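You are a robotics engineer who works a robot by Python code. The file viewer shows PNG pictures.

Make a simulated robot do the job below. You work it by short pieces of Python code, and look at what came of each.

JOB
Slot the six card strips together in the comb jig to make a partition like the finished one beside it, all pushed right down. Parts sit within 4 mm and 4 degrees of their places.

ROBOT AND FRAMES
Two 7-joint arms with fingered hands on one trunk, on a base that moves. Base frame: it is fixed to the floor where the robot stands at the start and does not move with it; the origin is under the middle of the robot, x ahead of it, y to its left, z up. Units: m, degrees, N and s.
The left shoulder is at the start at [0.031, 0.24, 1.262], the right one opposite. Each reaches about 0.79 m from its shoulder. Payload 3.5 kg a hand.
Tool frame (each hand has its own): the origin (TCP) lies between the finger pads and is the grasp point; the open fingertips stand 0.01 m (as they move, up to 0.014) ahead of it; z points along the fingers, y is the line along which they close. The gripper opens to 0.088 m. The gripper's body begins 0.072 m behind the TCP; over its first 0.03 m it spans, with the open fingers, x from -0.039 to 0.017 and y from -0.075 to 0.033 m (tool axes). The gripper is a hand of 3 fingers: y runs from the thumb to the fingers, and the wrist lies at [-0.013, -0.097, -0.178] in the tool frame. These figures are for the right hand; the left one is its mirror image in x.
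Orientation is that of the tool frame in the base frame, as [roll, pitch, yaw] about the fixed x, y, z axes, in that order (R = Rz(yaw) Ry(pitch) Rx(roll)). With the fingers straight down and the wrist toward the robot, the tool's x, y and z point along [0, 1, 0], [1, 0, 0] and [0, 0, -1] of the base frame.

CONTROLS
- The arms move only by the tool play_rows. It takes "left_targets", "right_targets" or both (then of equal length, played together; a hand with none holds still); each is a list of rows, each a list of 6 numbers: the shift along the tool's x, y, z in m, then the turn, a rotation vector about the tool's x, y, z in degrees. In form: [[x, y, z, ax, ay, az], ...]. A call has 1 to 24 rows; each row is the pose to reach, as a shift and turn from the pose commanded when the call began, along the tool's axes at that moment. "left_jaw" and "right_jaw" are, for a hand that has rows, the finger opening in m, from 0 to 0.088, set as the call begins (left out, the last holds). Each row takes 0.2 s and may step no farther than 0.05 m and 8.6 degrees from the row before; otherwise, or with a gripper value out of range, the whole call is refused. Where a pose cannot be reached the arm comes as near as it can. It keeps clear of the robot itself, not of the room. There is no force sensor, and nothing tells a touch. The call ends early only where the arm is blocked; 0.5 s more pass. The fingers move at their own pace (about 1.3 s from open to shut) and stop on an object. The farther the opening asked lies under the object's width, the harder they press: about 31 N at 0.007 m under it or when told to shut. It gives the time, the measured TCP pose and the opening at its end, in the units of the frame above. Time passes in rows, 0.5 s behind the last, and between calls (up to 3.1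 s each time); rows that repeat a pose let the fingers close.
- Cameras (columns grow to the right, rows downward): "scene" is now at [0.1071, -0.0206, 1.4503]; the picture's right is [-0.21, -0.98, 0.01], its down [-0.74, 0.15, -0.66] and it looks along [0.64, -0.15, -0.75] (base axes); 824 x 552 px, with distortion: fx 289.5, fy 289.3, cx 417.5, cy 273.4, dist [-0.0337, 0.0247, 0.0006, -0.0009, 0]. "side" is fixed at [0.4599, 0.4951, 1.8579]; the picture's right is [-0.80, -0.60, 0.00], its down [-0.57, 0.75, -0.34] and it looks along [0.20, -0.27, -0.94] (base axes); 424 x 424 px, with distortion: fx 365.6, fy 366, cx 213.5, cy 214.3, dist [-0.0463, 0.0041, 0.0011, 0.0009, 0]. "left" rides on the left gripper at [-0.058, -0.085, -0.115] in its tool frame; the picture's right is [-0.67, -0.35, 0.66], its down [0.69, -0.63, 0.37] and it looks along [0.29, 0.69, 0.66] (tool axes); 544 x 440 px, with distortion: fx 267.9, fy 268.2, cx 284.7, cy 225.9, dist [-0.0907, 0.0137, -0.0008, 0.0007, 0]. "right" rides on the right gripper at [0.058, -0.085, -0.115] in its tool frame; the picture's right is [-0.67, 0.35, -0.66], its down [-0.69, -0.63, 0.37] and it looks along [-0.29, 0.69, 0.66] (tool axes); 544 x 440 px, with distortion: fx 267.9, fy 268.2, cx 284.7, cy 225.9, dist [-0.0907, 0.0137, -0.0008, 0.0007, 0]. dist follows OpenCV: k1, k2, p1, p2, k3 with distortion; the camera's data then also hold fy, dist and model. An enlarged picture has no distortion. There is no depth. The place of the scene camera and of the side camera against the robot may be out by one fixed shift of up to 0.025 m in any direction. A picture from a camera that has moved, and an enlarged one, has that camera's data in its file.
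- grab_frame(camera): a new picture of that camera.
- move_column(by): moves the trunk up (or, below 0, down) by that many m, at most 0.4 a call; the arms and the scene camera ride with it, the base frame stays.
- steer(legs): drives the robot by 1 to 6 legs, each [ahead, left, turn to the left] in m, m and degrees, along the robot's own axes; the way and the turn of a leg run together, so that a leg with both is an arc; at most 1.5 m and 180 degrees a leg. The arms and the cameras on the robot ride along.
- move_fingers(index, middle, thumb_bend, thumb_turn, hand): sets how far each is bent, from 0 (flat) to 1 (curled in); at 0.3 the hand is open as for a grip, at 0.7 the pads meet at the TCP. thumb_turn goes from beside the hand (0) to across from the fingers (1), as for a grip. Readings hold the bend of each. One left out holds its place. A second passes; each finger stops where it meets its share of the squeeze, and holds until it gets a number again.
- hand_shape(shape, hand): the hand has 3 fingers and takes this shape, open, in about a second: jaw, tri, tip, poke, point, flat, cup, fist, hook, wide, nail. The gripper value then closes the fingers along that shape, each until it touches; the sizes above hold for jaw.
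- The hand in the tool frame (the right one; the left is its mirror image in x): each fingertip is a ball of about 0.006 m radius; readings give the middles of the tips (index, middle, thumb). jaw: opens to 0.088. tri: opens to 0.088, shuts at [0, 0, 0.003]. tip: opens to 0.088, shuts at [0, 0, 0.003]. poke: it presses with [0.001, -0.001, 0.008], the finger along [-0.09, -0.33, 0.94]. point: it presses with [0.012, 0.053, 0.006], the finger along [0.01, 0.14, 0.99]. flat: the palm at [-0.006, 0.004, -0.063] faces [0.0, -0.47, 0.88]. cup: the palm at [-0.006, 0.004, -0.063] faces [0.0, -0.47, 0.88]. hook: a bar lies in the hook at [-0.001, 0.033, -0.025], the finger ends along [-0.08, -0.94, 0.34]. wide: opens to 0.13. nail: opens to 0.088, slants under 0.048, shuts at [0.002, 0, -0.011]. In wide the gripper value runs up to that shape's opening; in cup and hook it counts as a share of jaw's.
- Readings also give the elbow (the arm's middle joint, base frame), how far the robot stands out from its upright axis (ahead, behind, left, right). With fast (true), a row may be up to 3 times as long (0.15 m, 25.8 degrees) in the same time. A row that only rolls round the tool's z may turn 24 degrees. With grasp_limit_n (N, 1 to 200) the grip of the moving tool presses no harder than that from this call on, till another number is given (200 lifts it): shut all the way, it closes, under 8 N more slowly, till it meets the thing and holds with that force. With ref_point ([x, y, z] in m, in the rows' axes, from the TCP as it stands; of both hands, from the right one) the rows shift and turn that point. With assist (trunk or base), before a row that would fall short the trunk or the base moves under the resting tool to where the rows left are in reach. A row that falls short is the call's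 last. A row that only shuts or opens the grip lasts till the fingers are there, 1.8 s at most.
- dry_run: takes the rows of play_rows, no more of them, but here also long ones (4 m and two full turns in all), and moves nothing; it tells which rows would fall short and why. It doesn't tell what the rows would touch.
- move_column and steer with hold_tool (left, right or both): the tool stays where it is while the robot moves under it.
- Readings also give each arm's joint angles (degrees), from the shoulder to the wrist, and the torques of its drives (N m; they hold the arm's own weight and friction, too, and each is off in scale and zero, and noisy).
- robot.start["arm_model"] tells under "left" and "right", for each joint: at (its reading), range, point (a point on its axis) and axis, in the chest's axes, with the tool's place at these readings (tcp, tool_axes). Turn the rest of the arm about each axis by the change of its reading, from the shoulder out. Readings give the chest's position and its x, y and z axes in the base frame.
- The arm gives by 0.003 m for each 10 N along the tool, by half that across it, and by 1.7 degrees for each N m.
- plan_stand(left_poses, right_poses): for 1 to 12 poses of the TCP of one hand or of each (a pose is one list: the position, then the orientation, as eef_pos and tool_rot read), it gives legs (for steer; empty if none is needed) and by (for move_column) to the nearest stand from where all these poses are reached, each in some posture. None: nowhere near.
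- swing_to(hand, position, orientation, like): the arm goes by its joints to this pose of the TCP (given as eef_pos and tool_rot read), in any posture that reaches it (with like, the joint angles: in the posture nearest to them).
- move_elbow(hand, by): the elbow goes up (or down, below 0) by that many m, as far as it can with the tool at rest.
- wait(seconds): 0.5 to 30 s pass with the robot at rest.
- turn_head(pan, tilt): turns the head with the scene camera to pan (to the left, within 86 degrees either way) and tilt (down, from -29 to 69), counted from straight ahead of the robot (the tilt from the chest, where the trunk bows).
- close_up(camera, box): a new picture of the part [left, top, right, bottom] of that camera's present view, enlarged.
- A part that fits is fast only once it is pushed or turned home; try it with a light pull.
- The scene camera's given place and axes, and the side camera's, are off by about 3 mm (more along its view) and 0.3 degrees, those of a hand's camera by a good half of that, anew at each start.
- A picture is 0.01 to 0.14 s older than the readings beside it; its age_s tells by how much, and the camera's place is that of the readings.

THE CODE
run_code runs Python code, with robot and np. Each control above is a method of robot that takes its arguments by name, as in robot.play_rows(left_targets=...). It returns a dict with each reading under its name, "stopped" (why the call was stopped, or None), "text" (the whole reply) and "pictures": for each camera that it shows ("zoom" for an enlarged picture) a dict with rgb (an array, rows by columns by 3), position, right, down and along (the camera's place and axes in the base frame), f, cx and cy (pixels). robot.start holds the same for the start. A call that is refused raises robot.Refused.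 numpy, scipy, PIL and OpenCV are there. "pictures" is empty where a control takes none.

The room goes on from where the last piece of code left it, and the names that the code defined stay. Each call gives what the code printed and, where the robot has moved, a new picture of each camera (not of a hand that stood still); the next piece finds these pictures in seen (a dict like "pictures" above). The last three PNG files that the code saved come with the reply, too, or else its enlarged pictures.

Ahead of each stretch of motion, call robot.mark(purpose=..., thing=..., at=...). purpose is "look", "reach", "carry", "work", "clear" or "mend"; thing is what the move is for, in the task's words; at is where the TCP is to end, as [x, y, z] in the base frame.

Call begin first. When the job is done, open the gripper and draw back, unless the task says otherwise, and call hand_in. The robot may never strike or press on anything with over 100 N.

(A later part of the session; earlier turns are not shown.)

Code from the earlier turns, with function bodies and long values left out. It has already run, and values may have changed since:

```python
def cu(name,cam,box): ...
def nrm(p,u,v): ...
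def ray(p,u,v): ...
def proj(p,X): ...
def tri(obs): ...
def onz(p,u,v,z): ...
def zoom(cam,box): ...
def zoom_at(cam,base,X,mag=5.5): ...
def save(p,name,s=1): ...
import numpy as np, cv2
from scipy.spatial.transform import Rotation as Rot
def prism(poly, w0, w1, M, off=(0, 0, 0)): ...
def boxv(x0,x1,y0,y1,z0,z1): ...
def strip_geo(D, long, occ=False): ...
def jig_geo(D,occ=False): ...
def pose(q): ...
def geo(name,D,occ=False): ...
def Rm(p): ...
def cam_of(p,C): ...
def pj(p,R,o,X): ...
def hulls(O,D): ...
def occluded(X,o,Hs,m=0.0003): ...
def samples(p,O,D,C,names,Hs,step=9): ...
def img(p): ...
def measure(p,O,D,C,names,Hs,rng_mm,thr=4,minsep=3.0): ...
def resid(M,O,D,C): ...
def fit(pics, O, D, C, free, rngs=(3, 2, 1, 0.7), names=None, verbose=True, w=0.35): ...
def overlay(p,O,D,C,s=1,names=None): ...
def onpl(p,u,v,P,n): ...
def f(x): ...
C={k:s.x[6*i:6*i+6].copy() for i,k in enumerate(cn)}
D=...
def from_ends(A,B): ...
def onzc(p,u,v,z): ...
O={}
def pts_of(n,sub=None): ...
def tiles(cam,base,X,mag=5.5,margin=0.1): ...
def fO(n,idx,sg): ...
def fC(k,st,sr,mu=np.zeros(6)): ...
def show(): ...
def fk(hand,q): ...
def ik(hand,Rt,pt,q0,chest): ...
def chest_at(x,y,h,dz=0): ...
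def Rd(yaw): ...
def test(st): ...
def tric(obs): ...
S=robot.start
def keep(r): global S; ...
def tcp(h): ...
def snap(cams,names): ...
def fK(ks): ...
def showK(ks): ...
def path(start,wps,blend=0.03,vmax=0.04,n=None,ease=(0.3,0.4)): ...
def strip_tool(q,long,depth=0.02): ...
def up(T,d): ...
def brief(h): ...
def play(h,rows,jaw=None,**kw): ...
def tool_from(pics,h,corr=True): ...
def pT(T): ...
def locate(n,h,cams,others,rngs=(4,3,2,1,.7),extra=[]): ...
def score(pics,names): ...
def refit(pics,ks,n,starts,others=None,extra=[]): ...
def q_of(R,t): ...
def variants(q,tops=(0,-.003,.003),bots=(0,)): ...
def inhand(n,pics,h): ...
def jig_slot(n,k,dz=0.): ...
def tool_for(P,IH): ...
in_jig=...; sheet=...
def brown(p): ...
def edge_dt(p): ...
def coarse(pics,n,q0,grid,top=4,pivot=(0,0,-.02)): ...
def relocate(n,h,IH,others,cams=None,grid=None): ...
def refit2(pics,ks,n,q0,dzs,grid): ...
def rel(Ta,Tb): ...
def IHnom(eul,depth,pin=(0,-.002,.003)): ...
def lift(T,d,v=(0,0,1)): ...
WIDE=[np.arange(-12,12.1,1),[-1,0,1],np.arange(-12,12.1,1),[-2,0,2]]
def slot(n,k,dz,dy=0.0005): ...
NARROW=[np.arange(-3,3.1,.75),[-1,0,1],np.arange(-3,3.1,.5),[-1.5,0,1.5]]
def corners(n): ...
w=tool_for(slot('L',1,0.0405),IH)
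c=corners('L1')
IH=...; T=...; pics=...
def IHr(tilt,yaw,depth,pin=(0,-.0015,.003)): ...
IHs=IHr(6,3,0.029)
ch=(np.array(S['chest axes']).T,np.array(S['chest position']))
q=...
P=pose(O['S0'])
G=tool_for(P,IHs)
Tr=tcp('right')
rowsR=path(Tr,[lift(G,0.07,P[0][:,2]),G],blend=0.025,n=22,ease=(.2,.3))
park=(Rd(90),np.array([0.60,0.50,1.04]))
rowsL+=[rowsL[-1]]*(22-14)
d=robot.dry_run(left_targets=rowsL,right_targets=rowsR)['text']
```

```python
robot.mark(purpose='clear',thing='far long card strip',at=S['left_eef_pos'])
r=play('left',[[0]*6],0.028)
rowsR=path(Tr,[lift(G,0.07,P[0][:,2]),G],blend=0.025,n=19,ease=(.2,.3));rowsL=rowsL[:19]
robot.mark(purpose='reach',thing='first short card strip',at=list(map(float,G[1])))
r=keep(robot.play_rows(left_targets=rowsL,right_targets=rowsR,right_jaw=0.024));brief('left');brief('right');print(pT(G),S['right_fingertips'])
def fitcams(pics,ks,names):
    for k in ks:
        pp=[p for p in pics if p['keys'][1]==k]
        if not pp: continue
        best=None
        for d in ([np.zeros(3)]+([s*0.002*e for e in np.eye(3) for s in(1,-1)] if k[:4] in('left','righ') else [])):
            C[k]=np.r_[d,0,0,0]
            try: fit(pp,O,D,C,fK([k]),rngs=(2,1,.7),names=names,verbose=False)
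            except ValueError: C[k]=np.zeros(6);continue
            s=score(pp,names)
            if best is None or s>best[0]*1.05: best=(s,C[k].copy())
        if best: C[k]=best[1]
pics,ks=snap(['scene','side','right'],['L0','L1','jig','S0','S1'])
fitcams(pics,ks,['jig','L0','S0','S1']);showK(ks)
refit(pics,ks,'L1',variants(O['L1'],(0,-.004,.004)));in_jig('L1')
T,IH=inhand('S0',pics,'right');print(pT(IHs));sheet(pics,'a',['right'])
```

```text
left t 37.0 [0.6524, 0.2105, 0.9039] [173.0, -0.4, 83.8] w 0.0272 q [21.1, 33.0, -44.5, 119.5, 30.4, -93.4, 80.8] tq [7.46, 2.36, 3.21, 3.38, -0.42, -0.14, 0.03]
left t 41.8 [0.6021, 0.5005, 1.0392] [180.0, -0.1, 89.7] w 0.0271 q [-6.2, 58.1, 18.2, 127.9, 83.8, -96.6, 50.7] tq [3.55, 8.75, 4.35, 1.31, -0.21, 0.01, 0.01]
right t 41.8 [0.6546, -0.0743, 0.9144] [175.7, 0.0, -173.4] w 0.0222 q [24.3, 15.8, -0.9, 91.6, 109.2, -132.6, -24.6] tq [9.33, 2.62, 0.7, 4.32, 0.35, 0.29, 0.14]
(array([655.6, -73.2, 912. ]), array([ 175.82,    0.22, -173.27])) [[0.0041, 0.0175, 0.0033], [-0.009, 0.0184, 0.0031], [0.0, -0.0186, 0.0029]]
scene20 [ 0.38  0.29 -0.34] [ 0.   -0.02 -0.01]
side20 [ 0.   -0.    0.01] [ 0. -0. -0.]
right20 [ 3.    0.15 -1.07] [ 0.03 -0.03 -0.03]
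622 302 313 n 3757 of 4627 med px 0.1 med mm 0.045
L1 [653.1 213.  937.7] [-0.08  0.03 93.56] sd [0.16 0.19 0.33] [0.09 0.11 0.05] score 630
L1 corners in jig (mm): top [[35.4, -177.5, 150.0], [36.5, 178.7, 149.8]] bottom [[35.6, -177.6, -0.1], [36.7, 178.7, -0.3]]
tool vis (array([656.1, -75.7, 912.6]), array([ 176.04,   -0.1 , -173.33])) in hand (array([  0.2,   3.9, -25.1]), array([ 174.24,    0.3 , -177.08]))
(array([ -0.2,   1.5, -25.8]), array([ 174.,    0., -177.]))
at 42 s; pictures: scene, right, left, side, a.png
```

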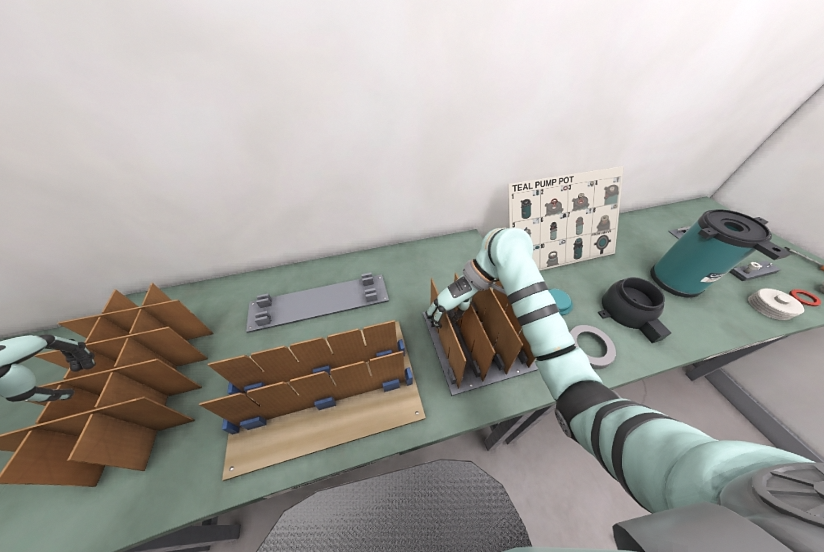

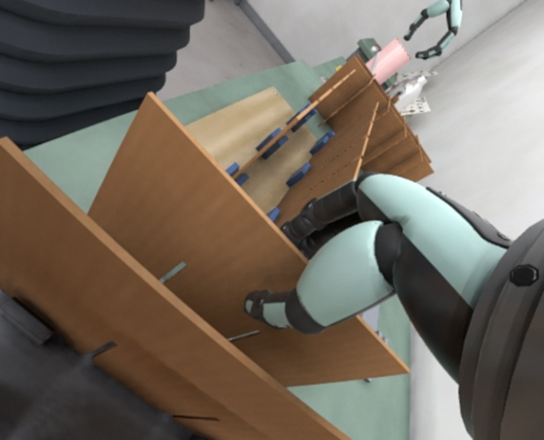

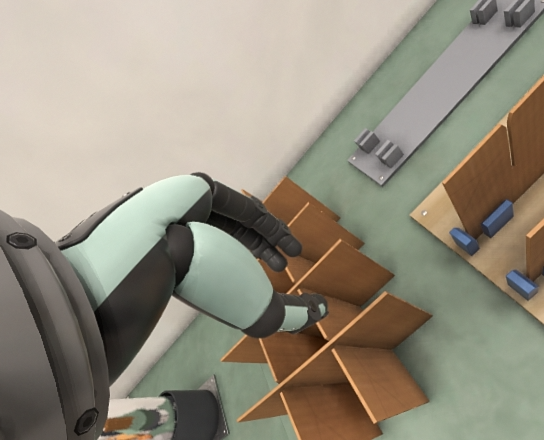

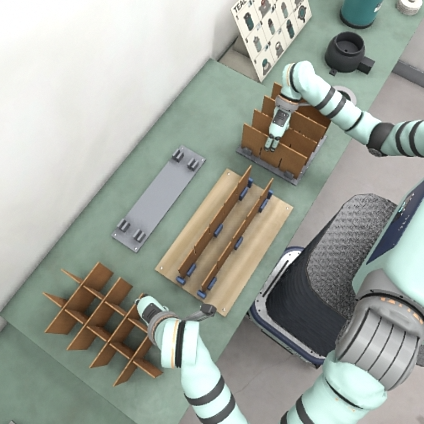

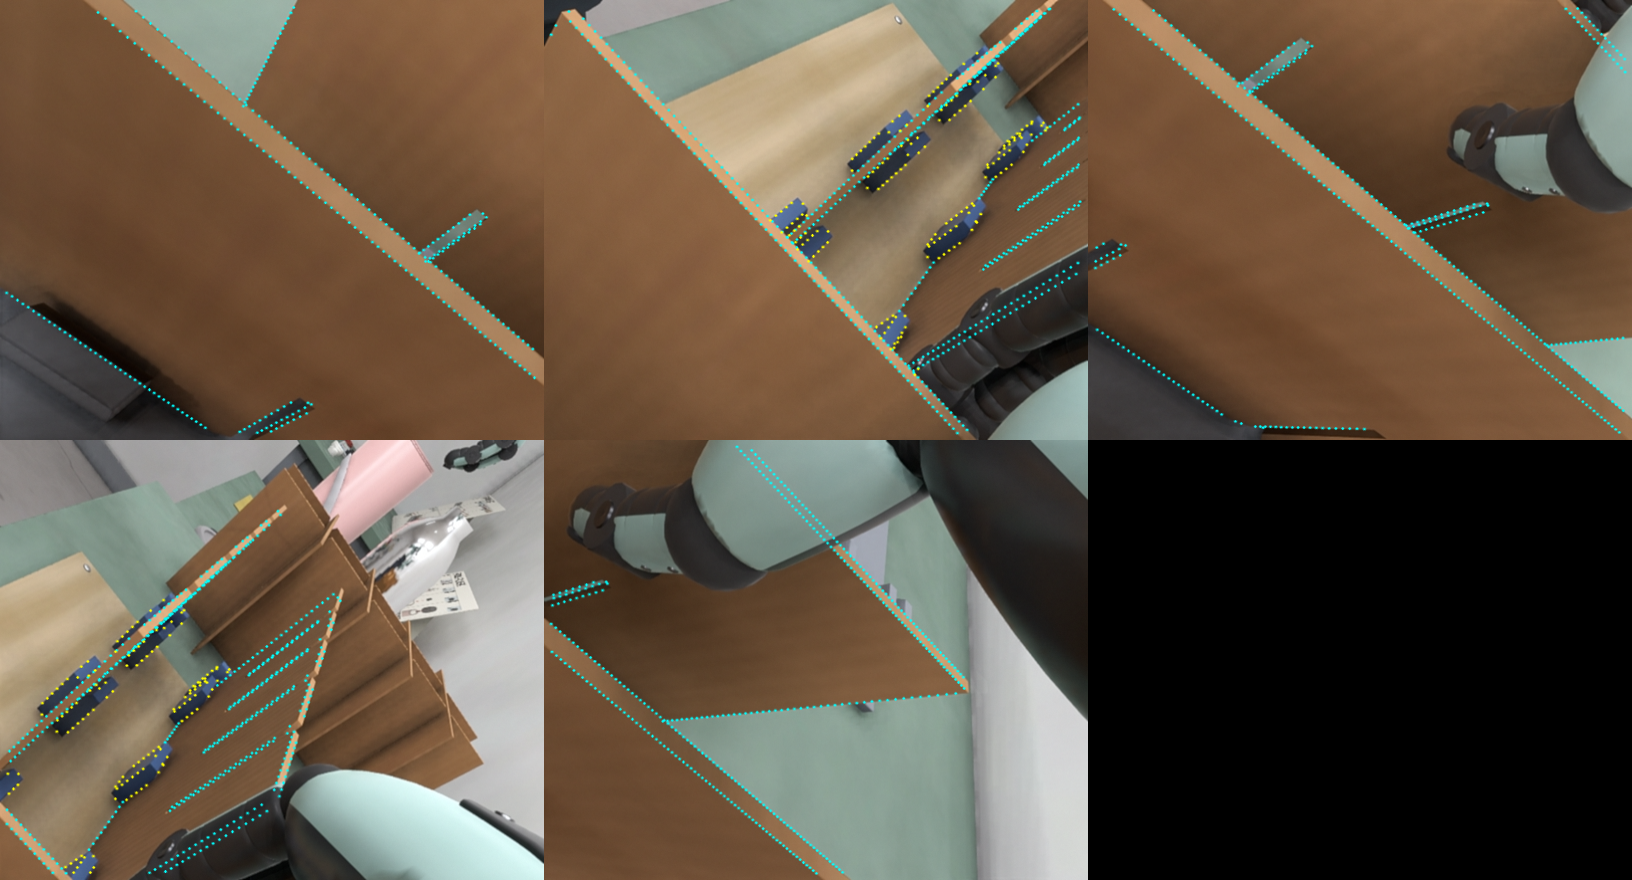

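```python
def relocate(n,h,IH,others,grid=None,cams=None):
    Tr=tcp(h);O[n]=q_of(Tr[0]@IH[0],Tr[1]+Tr[0]@IH[1])
    pics,ks=snap(cams or['scene','side',h],[n]+others)
    fitcams(pics,ks,others)
    Tv=tool_from(pics,h);q=q_of(Tv[0]@IH[0],Tv[1]+Tv[0]@IH[1])
    st=coarse(pics,n,q,grid or NARROW,top=3,pivot=(0,0,-.03))
    refit(pics,ks,n,st);T,IH=inhand(n,pics,h);in_jig(n)
    return pics,T,IH
def carry_short(n,k,T,IH):
    Rs,ts=pose(O[n])
    w1=lift(T,0.18,Rs[:,2]);w2=tool_for(slot('S',k,0.178),IH);w3=tool_for(slot('S',k,0.160),IH)
    rows=path(T,[w1,w2,w3],blend=[0.075,0.03],vmax=0.04,ease=(.3,.45));print(len(rows))
    d=robot.dry_run(right_targets=rows)['text'];print(d)
    assert d.startswith('every row')
    robot.mark(purpose='carry',thing='short card strip',at=list(map(float,w3[1])))
    r=play('right',rows);print(pT(w3),S['right_fingertips'])
robot.mark(purpose='reach',thing='first short card strip',at=S['right_eef_pos'])
r=play('right',[[0]*6],0.0,grasp_limit_n=20);print(S['right_fingertips'])
IH=(IHs[0],np.array([0.0002,0.0015,-0.0251]))
carry_short('S0',3,T,IH)
pics,T,IH=relocate('S0','right',IH,['L0','L1','jig'],grid=WIDE);sheet(pics,'a',['right'])
```

```text
right t 43.1 [0.6547, -0.0742, 0.9144] [175.7, 0.0, -173.4] w 0.0003 q [24.3, 15.7, -0.9, 91.6, 109.2, -132.6, -24.6] tq [8.85, 2.13, 0.79, 4.37, 0.31, 0.33, 0.09]
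[[0.0058, 0.0036, 0.0016], [-0.0082, 0.0046, 0.0022], [0.0016, -0.0063, 0.0025]]
20
every row is in reach
right fingertips at the last pose, as now bent (base frame): [[0.602, 0.322, 1.072], [0.616, 0.325, 1.073], [0.608, 0.313, 1.072]]
right t 47.6 [0.6093, 0.3203, 1.0733] [173.8, 0.6, -173.2] w 0.0002 q [71.8, -0.3, -49.5, 76.1, 95.0, -81.0, 2.4] tq [11.38, 0.77, 3.08, 3.08, 0.1, 0.38, 0.14]
(array([ 610.4,  319.4, 1072.8]), array([ 174.01,    0.31, -173.28])) [[0.0048, 0.0024, 0.0031], [-0.0086, 0.0036, 0.0025], [0.0008, -0.0069, 0.0025]]
coarse [([-2.0, -1.0, 7.0, 0.0], 396), ([-3.0, -1.0, 8.0, 2.0], 382), ([-3.0, -1.0, 7.0, 2.0], 374)]
936 937 936 n 2929 of 3454 med px 0.11 med mm 0.049
S0 [ 608.6  319.8 1098.3] [-1.97 -0.83 11.41] sd [0.2  0.13 0.26] [0.05 0.07 0.05] score 939
tool vis (array([ 609.2,  319.5, 1072.5]), array([ 174.05,    0.53, -173.01])) in hand (array([  0.4,   3.1, -25.6]), array([172.14,  -0.16, 175.57]))
S0 corners in jig (mm): top [[-106.6, 96.0, 309.0], [103.5, 124.3, 312.0]] bottom [[-103.8, 91.1, 158.9], [106.4, 119.4, 162.0]]
at 48 s; pictures: scene, right, side, a.png
```

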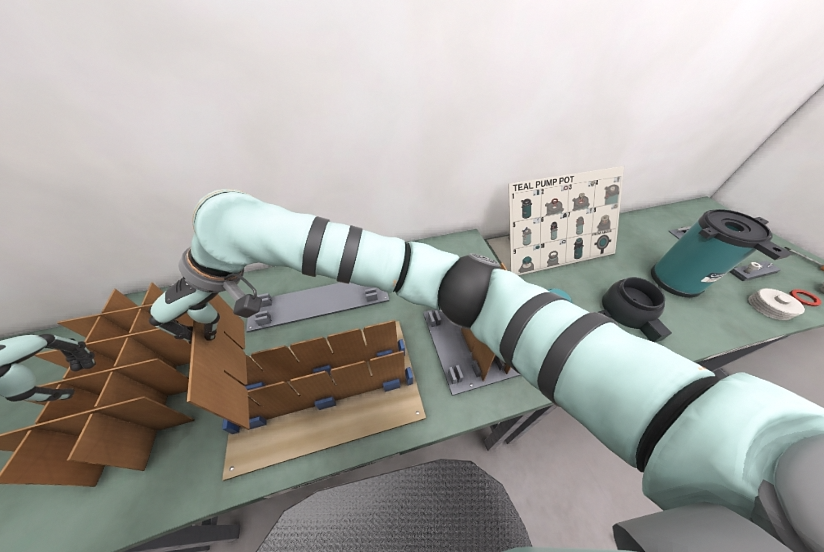

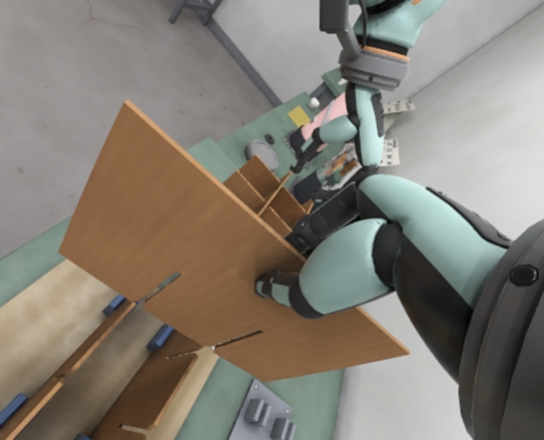

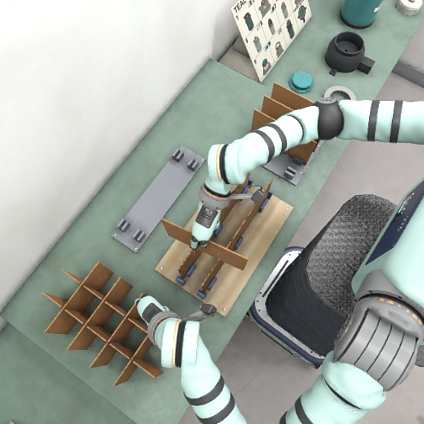

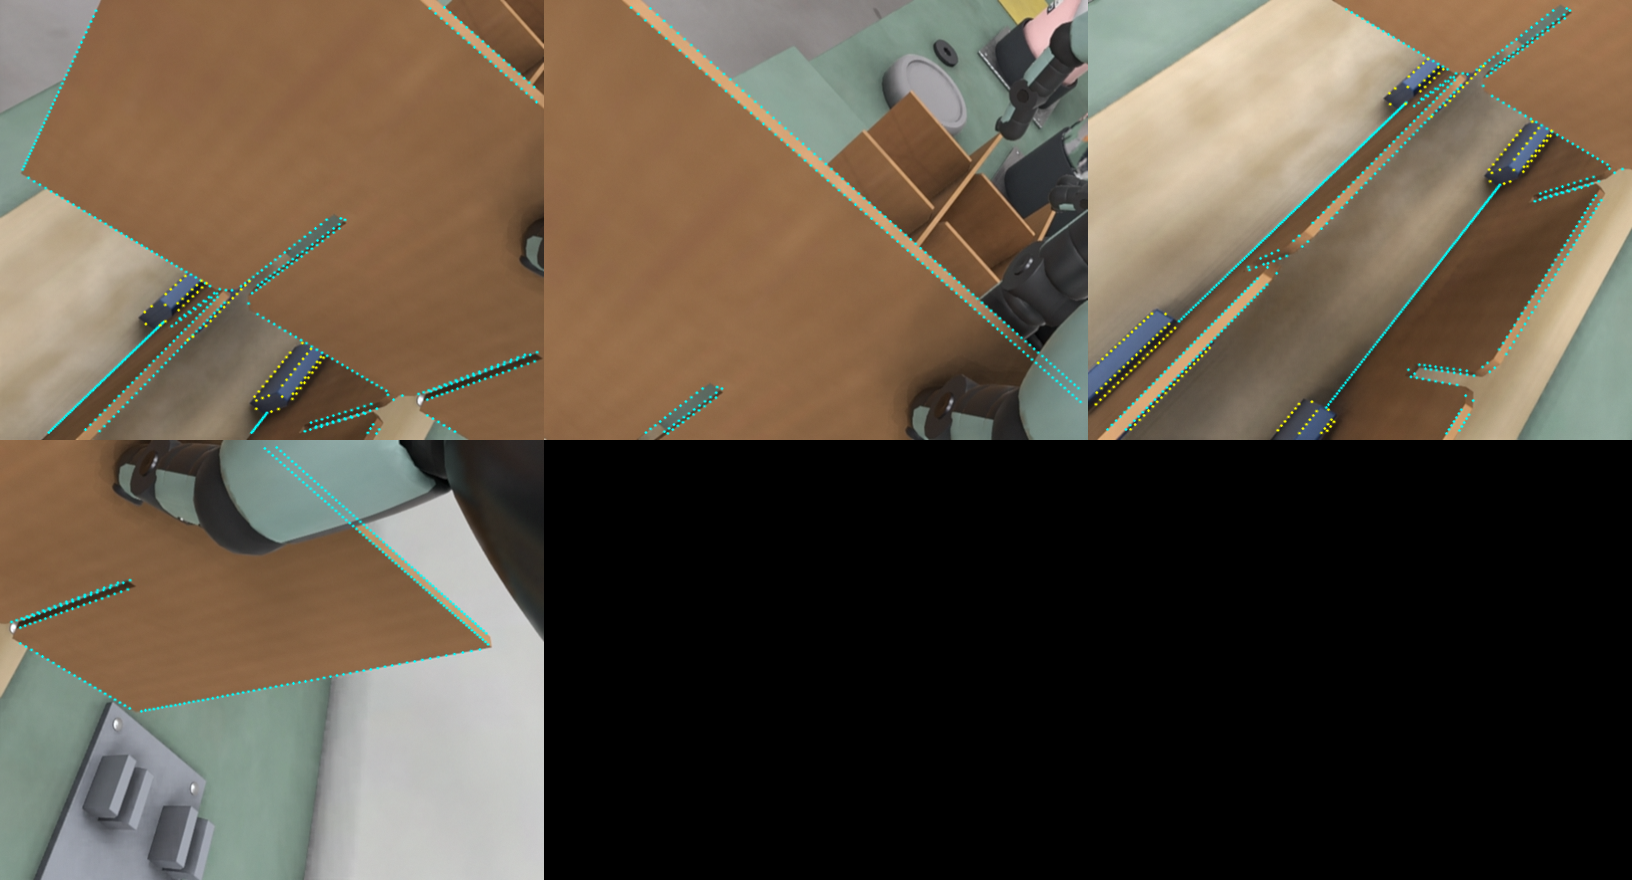

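```python
def mouths(n,k):
    # offsets (mm) of the strip's two slot mouths from the long strips' slot mouths, along jig x, y, z
    Rj,tj=pose(O['jig']);R,t=pose(O[n]);out=[]
    for i,L in enumerate(['L0','L1']):
        Rl,tl=pose(O[L]);a=t+R@[(i-.5)*D['p'],0,-D['H']];b=tl+Rl@[(k-1.5)*D['p'],0,0];out.append(Rj.T@(a-b)*1000)
    print('mouths',np.round(out,1).tolist());return np.array(out)
DY=0.0006
def go(n,k,dzs,T,IH,nrows,others,**kw):
    W=[tool_for(slot('S',k,dz,DY),IH) for dz in dzs]
    r=play('right',path(T,W,blend=0.002,n=nrows,**kw));print('aim',pT(W[-1]),S['right_fingertips'])
    return relocate(n,'right',IH,others)
robot.mark(purpose='carry',thing='first short card strip',at=list(map(float,tool_for(slot('S',3,0),IH)[1])))
oth=['L0','L1','jig']
pics,T,IH=go('S0',3,[0.153],T,IH,6,oth);m=mouths('S0',3);sheet(pics,'a',['right'])
```

```text
right t 49.3 [0.61, 0.319, 1.0674] [172.1, -0.6, 179.2] w 0.0002 q [69.2, 1.0, -50.8, 80.3, 87.9, -77.2, 10.9] tq [11.01, 0.56, 3.05, 3.17, 0.05, 0.4, 0.14]
aim (array([ 610.4,  318.8, 1065.2]), array([172.15,  -0.44, 179.33])) [[0.0048, 0.0024, 0.0031], [-0.0101, 0.0039, 0.0034], [0.0008, -0.0069, 0.0025]]
coarse [([0.0, 0.0, 0.0, 0.0], 383), ([0.0, 0.0, -0.5, 0.0], 376), ([0.0, 0.0, 0.5, 0.0], 366)]
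845 845 845 n 2680 of 3229 med px 0.1 med mm 0.042
S0 [ 610.2  318.9 1091.6] [-0.19  0.3   3.68] sd [0.2  0.13 0.26] [0.05 0.07 0.05] score 847
tool vis (array([ 610.1,  319.3, 1065.8]), array([172.3,  -0.7, 179.4])) in hand (array([  0.2,   3.1, -25.6]), array([172.08,  -0.17, 175.71]))
S0 corners in jig (mm): top [[-106.0, 109.3, 304.3], [106.1, 109.0, 303.2]] bottom [[-106.8, 108.8, 154.2], [105.3, 108.5, 153.1]]
mouths [[-0.5, -0.1, 4.1], [-1.0, 0.0, 3.6]]
at 49 s; pictures: scene, right, side, a.png
```

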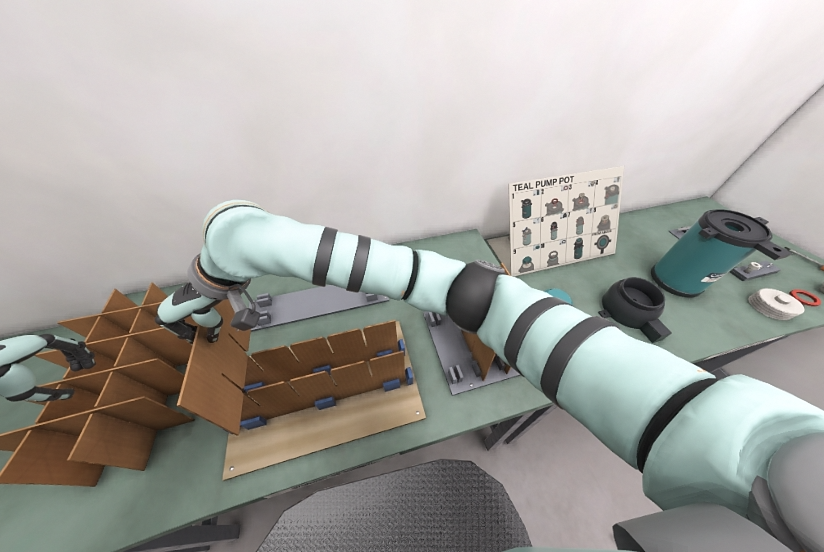

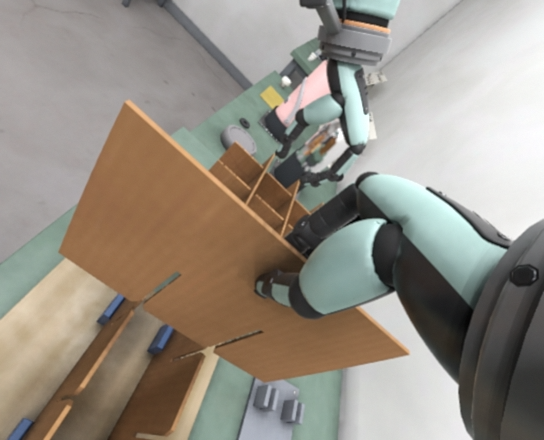

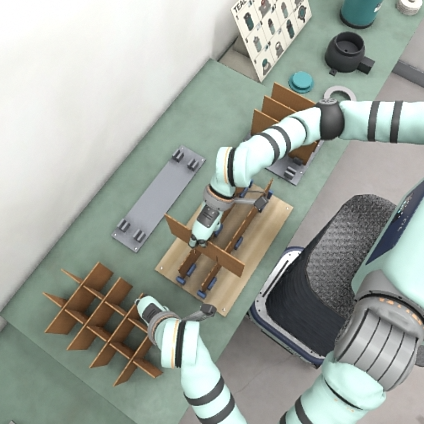

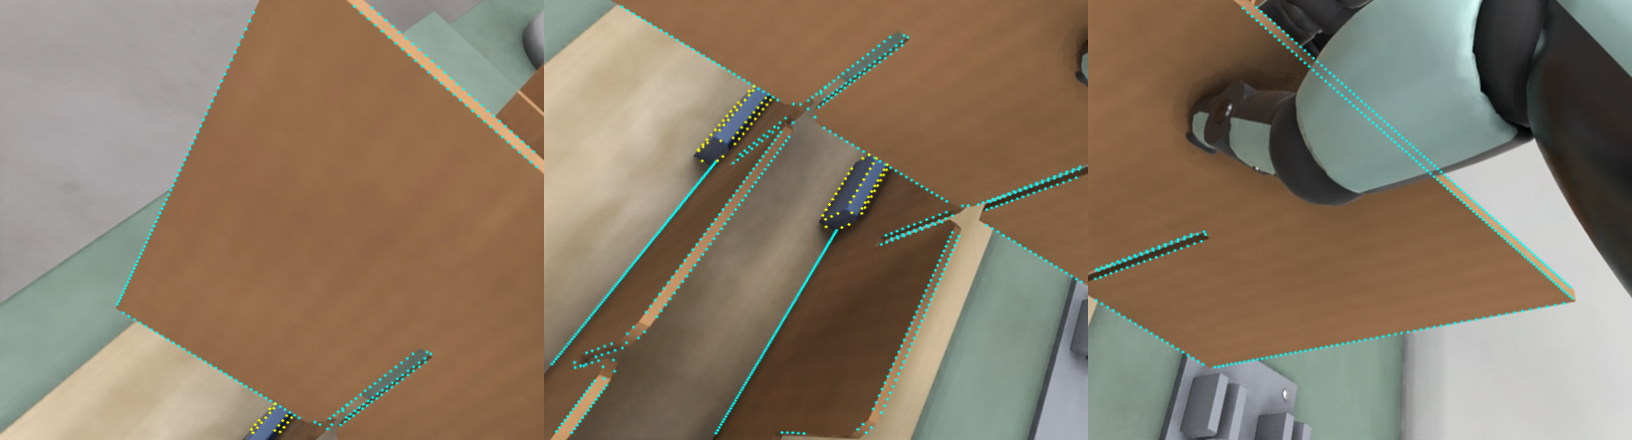

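```python
def depth_of(n): return corners(n)[2:,2]
pics,T,IH=go('S0',3,[0.149,0.130],T,IH,5,oth);m=mouths('S0',3)
if depth_of('S0').mean()<133:
    pics,T,IH=go('S0',3,[0.058],T,IH,9,oth);m=mouths('S0',3)
sheet(pics,'a',['right'])
```

```text
right t 50.5 [0.6084, 0.3195, 1.043] [171.9, -0.1, 179.3] w 0.0002 q [66.4, 0.7, -52.1, 79.8, 85.2, -74.7, 8.3] tq [11.15, -0.41, 2.98, 3.21, 0.07, 0.35, 0.16]
aim (array([ 610.3,  318.8, 1042.2]), array([172.09,  -0.42, 179.47])) [[0.0048, 0.0024, 0.0031], [-0.0101, 0.0039, 0.0034], [0.0008, -0.0069, 0.0025]]
coarse [([0.0, 0.0, 0.0, 0.0], 395), ([0.0, 0.0, -0.5, 0.0], 388), ([0.0, 0.0, 0.5, 0.0], 380)]
806 807 806 n 2589 of 3199 med px 0.1 med mm 0.044
S0 [ 610.2  318.2 1068.1] [ 0.1  -0.21  3.72] sd [0.2  0.13 0.26] [0.05 0.07 0.06] score 834
tool vis (array([ 610.3,  318.7, 1042.3]), array([171.96,  -0.19, 179.44])) in hand (array([  0.2,   3.1, -25.6]), array([172.07,  -0.2 , 175.71]))
S0 corners in jig (mm): top [[-106.0, 108.5, 279.9], [106.1, 108.4, 280.7]] bottom [[-105.5, 108.8, 129.7], [106.6, 108.7, 130.5]]
mouths [[0.8, -0.1, -19.7], [0.3, 0.1, -19.6]]
right t 52.6 [0.6092, 0.3195, 0.9717] [171.8, -0.2, 179.3] w 0.0002 q [59.4, -1.3, -55.6, 74.1, 80.0, -67.3, -0.9] tq [10.44, -1.39, 2.67, 3.63, 0.09, 0.39, 0.12]
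aim (array([610.2, 318.8, 970.2]), array([172.08,  -0.39, 179.46])) [[0.0048, 0.0024, 0.0031], [-0.0101, 0.0039, 0.0034], [-0.0003, -0.0074, 0.0017]]
coarse [([0.0, 0.0, 1.0, 0.0], 399), ([0.0, 0.0, 1.5, 0.0], 394), ([0.0, 0.0, 0.5, 0.0], 374)]
639 639 639 n 2617 of 3392 med px 0.15 med mm 0.061
S0 [610.6 318.6 996.1] [-0.08  0.16  4.64] sd [0.18 0.12 0.19] [0.06 0.08 0.06] score 673
tool vis (array([610.4, 319.3, 970.3]), array([172.11,  -0.31, 179.41])) in hand (array([ -0.1,   2.9, -25.7]), array([172.04,  -0.56, 174.79]))
S0 corners in jig (mm): top [[-105.7, 107.1, 208.6], [106.4, 110.5, 208.0]] bottom [[-106.1, 106.9, 58.4], [106.0, 110.3, 57.9]]
mouths [[0.2, -0.8, -91.5], [-0.3, 0.6, -91.8]]
at 53 s; pictures: scene, right, side, a.png
```

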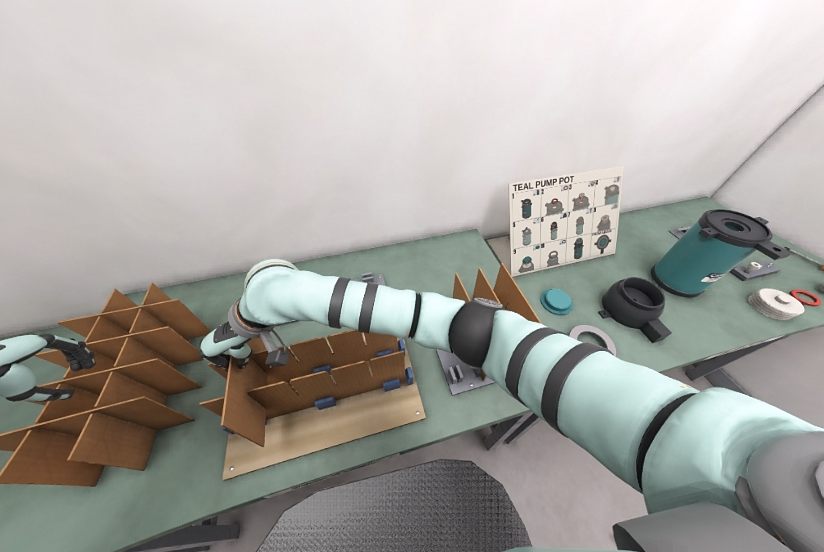

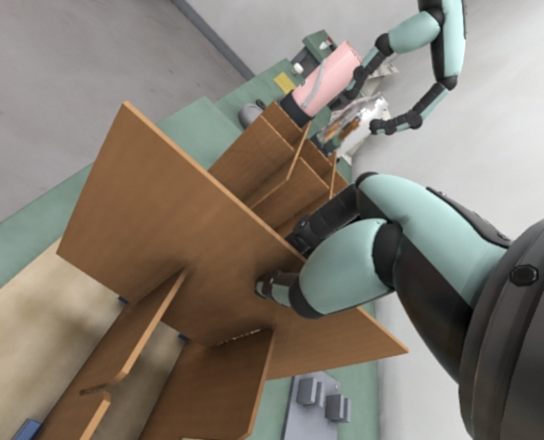

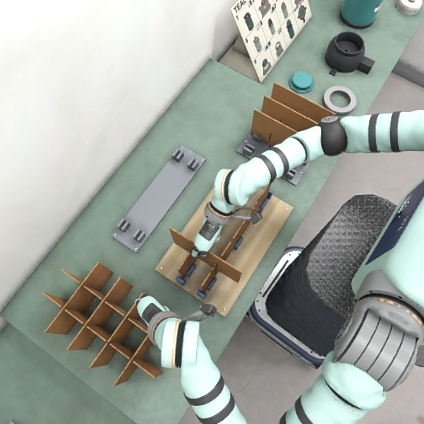

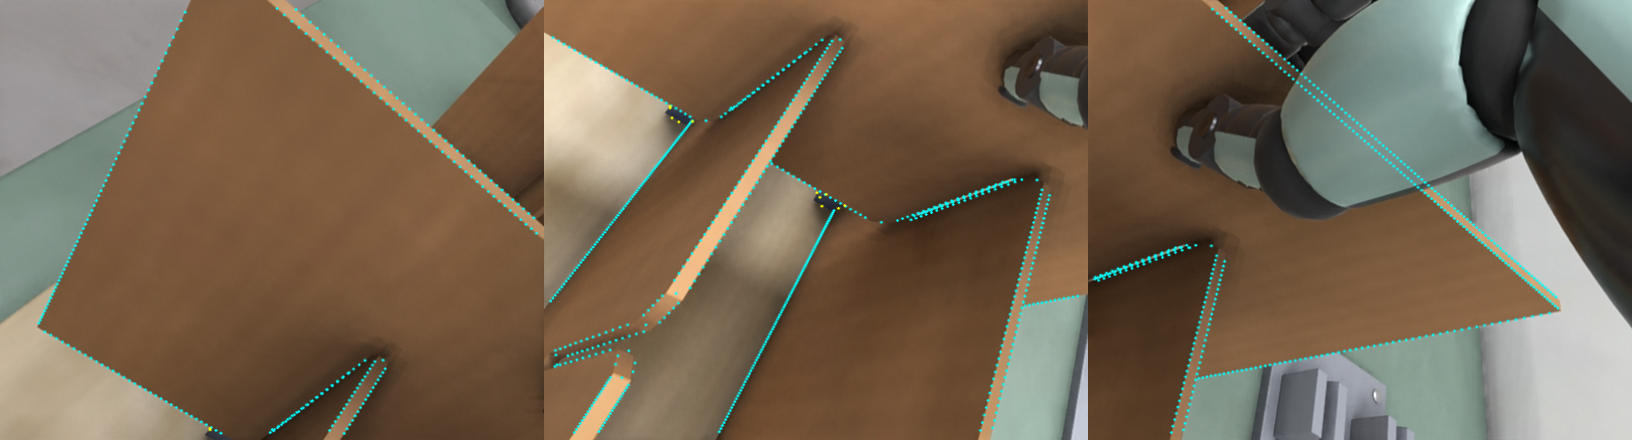

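```python
robot.mark(purpose='work',thing='first short card strip',at=list(map(float,tool_for(slot('S',3,0),IH)[1])))
pics,T,IH=go('S0',3,[-0.0015],T,IH,8,oth);m=mouths('S0',3)
sheet(pics,'a',['right']);sheet(pics,'b',['side','scene'],over=False)
```

```text
right t 54.4 [0.6082, 0.319, 0.9136] [171.9, -0.3, 178.3] w 0.0002 q [58.5, -1.1, -64.0, 67.5, 79.8, -54.6, -7.2] tq [9.06, -1.25, 1.55, 2.52, 0.0, 0.02, 0.1]
aim (array([610.1, 319.1, 910.6]), array([172.02,  -0.16, 178.51])) [[0.0048, 0.0024, 0.0031], [-0.0101, 0.0039, 0.0034], [-0.0003, -0.0074, 0.0017]]
coarse [([0.0, 0.0, 0.5, 0.0], 377), ([0.0, 0.0, 1.0, 0.0], 364), ([0.0, 0.0, 0.0, 0.0], 359)]
655 655 654 n 2563 of 3628 med px 0.14 med mm 0.055
S0 [609.7 318.3 938. ] [ 0.05 -0.01  4.04] sd [0.14 0.12 0.14] [0.07 0.1  0.06] score 718
tool vis (array([609.4, 319.1, 911.9]), array([172.17,  -0.44, 178.34])) in hand (array([ -0.1,   2.8, -25.9]), array([172.22,  -0.33, 174.3 ]))
S0 corners in jig (mm): top [[-106.6, 108.0, 150.1], [105.5, 109.1, 150.2]] bottom [[-106.6, 108.2, -0.0], [105.5, 109.3, 0.0]]
mouths [[-0.3, -0.3, -149.7], [-0.8, 0.3, -149.8]]
at 54 s; pictures: scene, right, side, a.png, b.png
```

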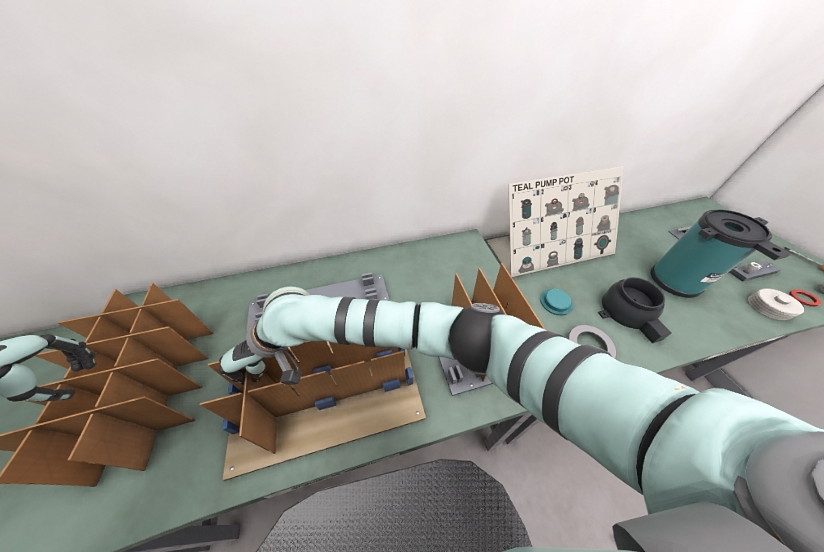

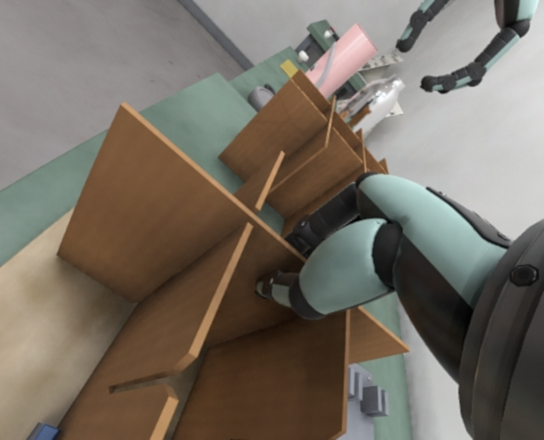

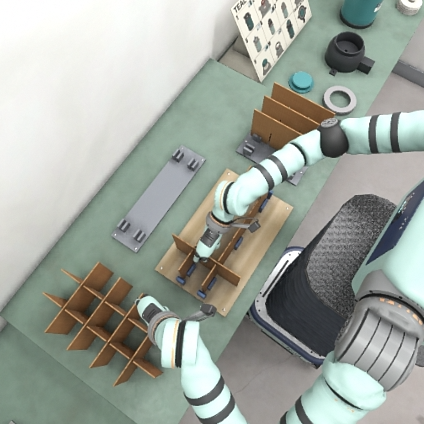

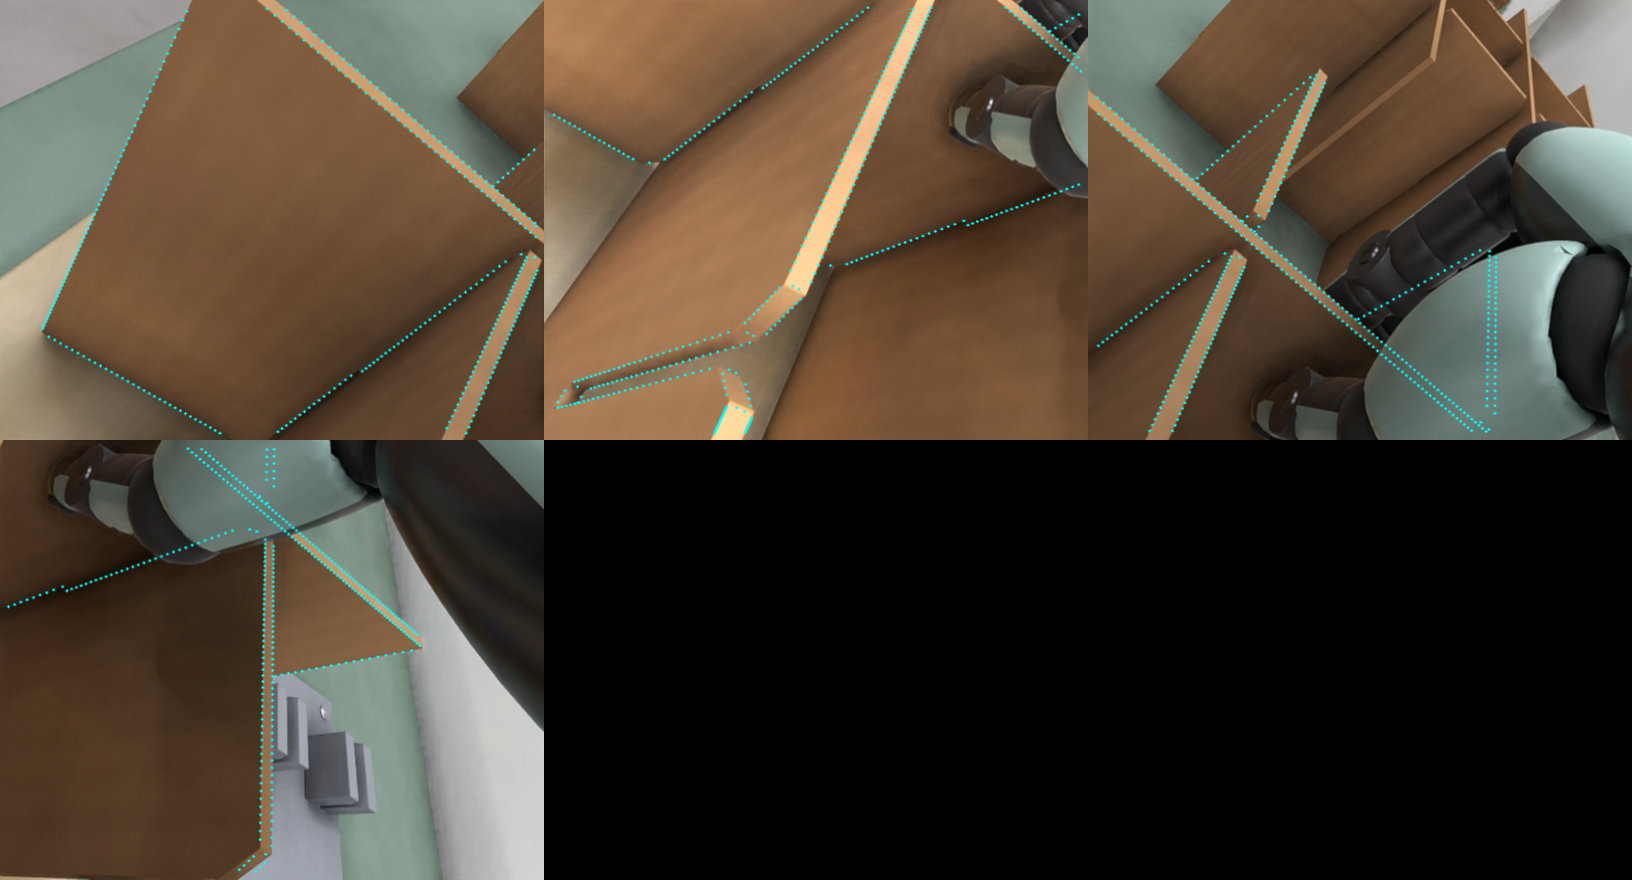

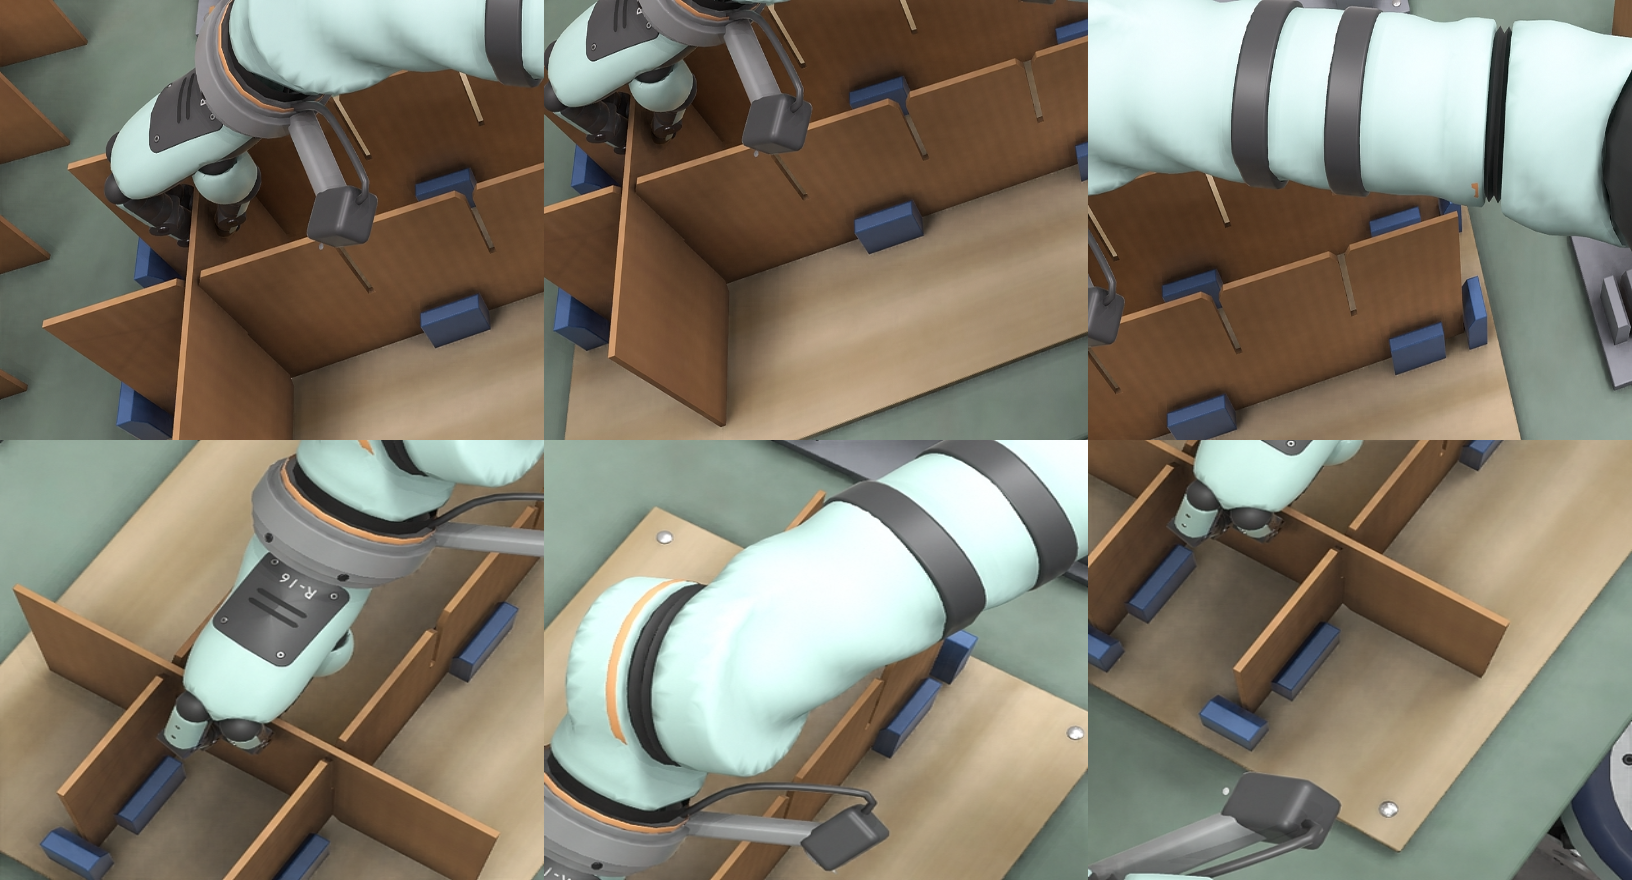

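```python
IHs=IHr(7.5,-2,0.029)
def fetch(n,T,prev,label,anch):
    P=pose(O[n]);G=tool_for(P,IHs)
    rows=path(T,[lift(T,0.085),lift(G,0.085,P[0][:,2]),G],blend=[0.04,0.04],vmax=0.045,ease=(.25,.35));print(len(rows))
    d=robot.dry_run(right_targets=rows)['text'];print(d);assert d.startswith('every row')
    robot.mark(purpose='clear',thing=prev,at=S['right_eef_pos'])
    play('right',[[0]*6],0.024)
    robot.mark(purpose='reach',thing=label,at=list(map(float,G[1])))
    play('right',rows);print(pT(G))
    pics,ks=snap(['scene','side','right'],list(O))
    fitcams(pics,ks,anch);showK(ks)
    T,IH=inhand(n,pics,'right');print(pT(IHs));return pics,ks,T,IH
def recheck(pics,ks,names):
    fr=[]
    for n in names: fr+=fO(n,range(6),[.002]*3+[.02]*3)
    fit(pics,O,D,C,fr,rngs=(1.5,1,.7),names=names)
    for n in names: in_jig(n)
pics,ks,T,IH=fetch('S1',T,'first short card strip','second short card strip',['jig','S1','S2','S3'])
recheck([p for p in pics if p['cam']!='right'],ks,['L0','L1','S0']);sheet(pics,'a',['right'])
```

```text
17
every row is in reach
right fingertips at the last pose, as now bent (base frame): [[0.654, -0.131, 0.907], [0.669, -0.129, 0.907], [0.659, -0.14, 0.907]]
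right t 55.8 [0.609, 0.319, 0.9119] [171.9, -0.3, 178.3] w 0.0247 q [58.4, -1.3, -64.1, 67.1, 79.8, -54.5, -7.5] tq [10.67, -1.16, 2.67, 3.35, 0.12, 0.34, 0.12]
right t 60.2 [0.66, -0.132, 0.9099] [174.0, 0.1, -178.3] w 0.0242 q [33.5, 55.9, -40.9, 89.6, 125.7, -77.3, -50.9] tq [9.18, 5.82, 3.23, 2.34, 0.27, 0.29, 0.13]
(array([ 659.7, -133.3,  912. ]), array([ 174.34,   -0.2 , -178.24]))
scene26 [ 0.56  0.48 -0.11] [-0.01 -0.01 -0.02]
side26 [ 0.01 -0.    0.01] [ 0. -0.  0.]
right26 [ 1.24  0.01 -0.9 ] [0.02 0.   0.05]
tool vis (array([ 660.7, -134.8,  908.5]), array([ 174.19,    0.  , -178.26])) in hand (array([  1. ,   4.2, -29. ]), array([172.36,  -0.21, 178.  ]))
(array([  0.1,   2.3, -25.8]), array([172.5,   0. , 178. ]))
n 1930 of 2082 med px 0.07 med mm 0.034
L0 corners in jig (mm): top [[-35.9, -177.0, 150.3], [-36.6, 179.3, 149.6]] bottom [[-35.8, -177.3, 0.2], [-36.5, 179.0, -0.5]]
L1 corners in jig (mm): top [[35.6, -178.5, 150.1], [35.6, 177.7, 149.8]] bottom [[35.8, -178.7, -0.1], [35.7, 177.6, -0.4]]
S0 corners in jig (mm): top [[-106.9, 106.5, 150.1], [105.2, 107.8, 150.0]] bottom [[-106.9, 107.8, -0.1], [105.2, 109.1, -0.1]]
at 60 s; pictures: scene, right, side, a.png
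```

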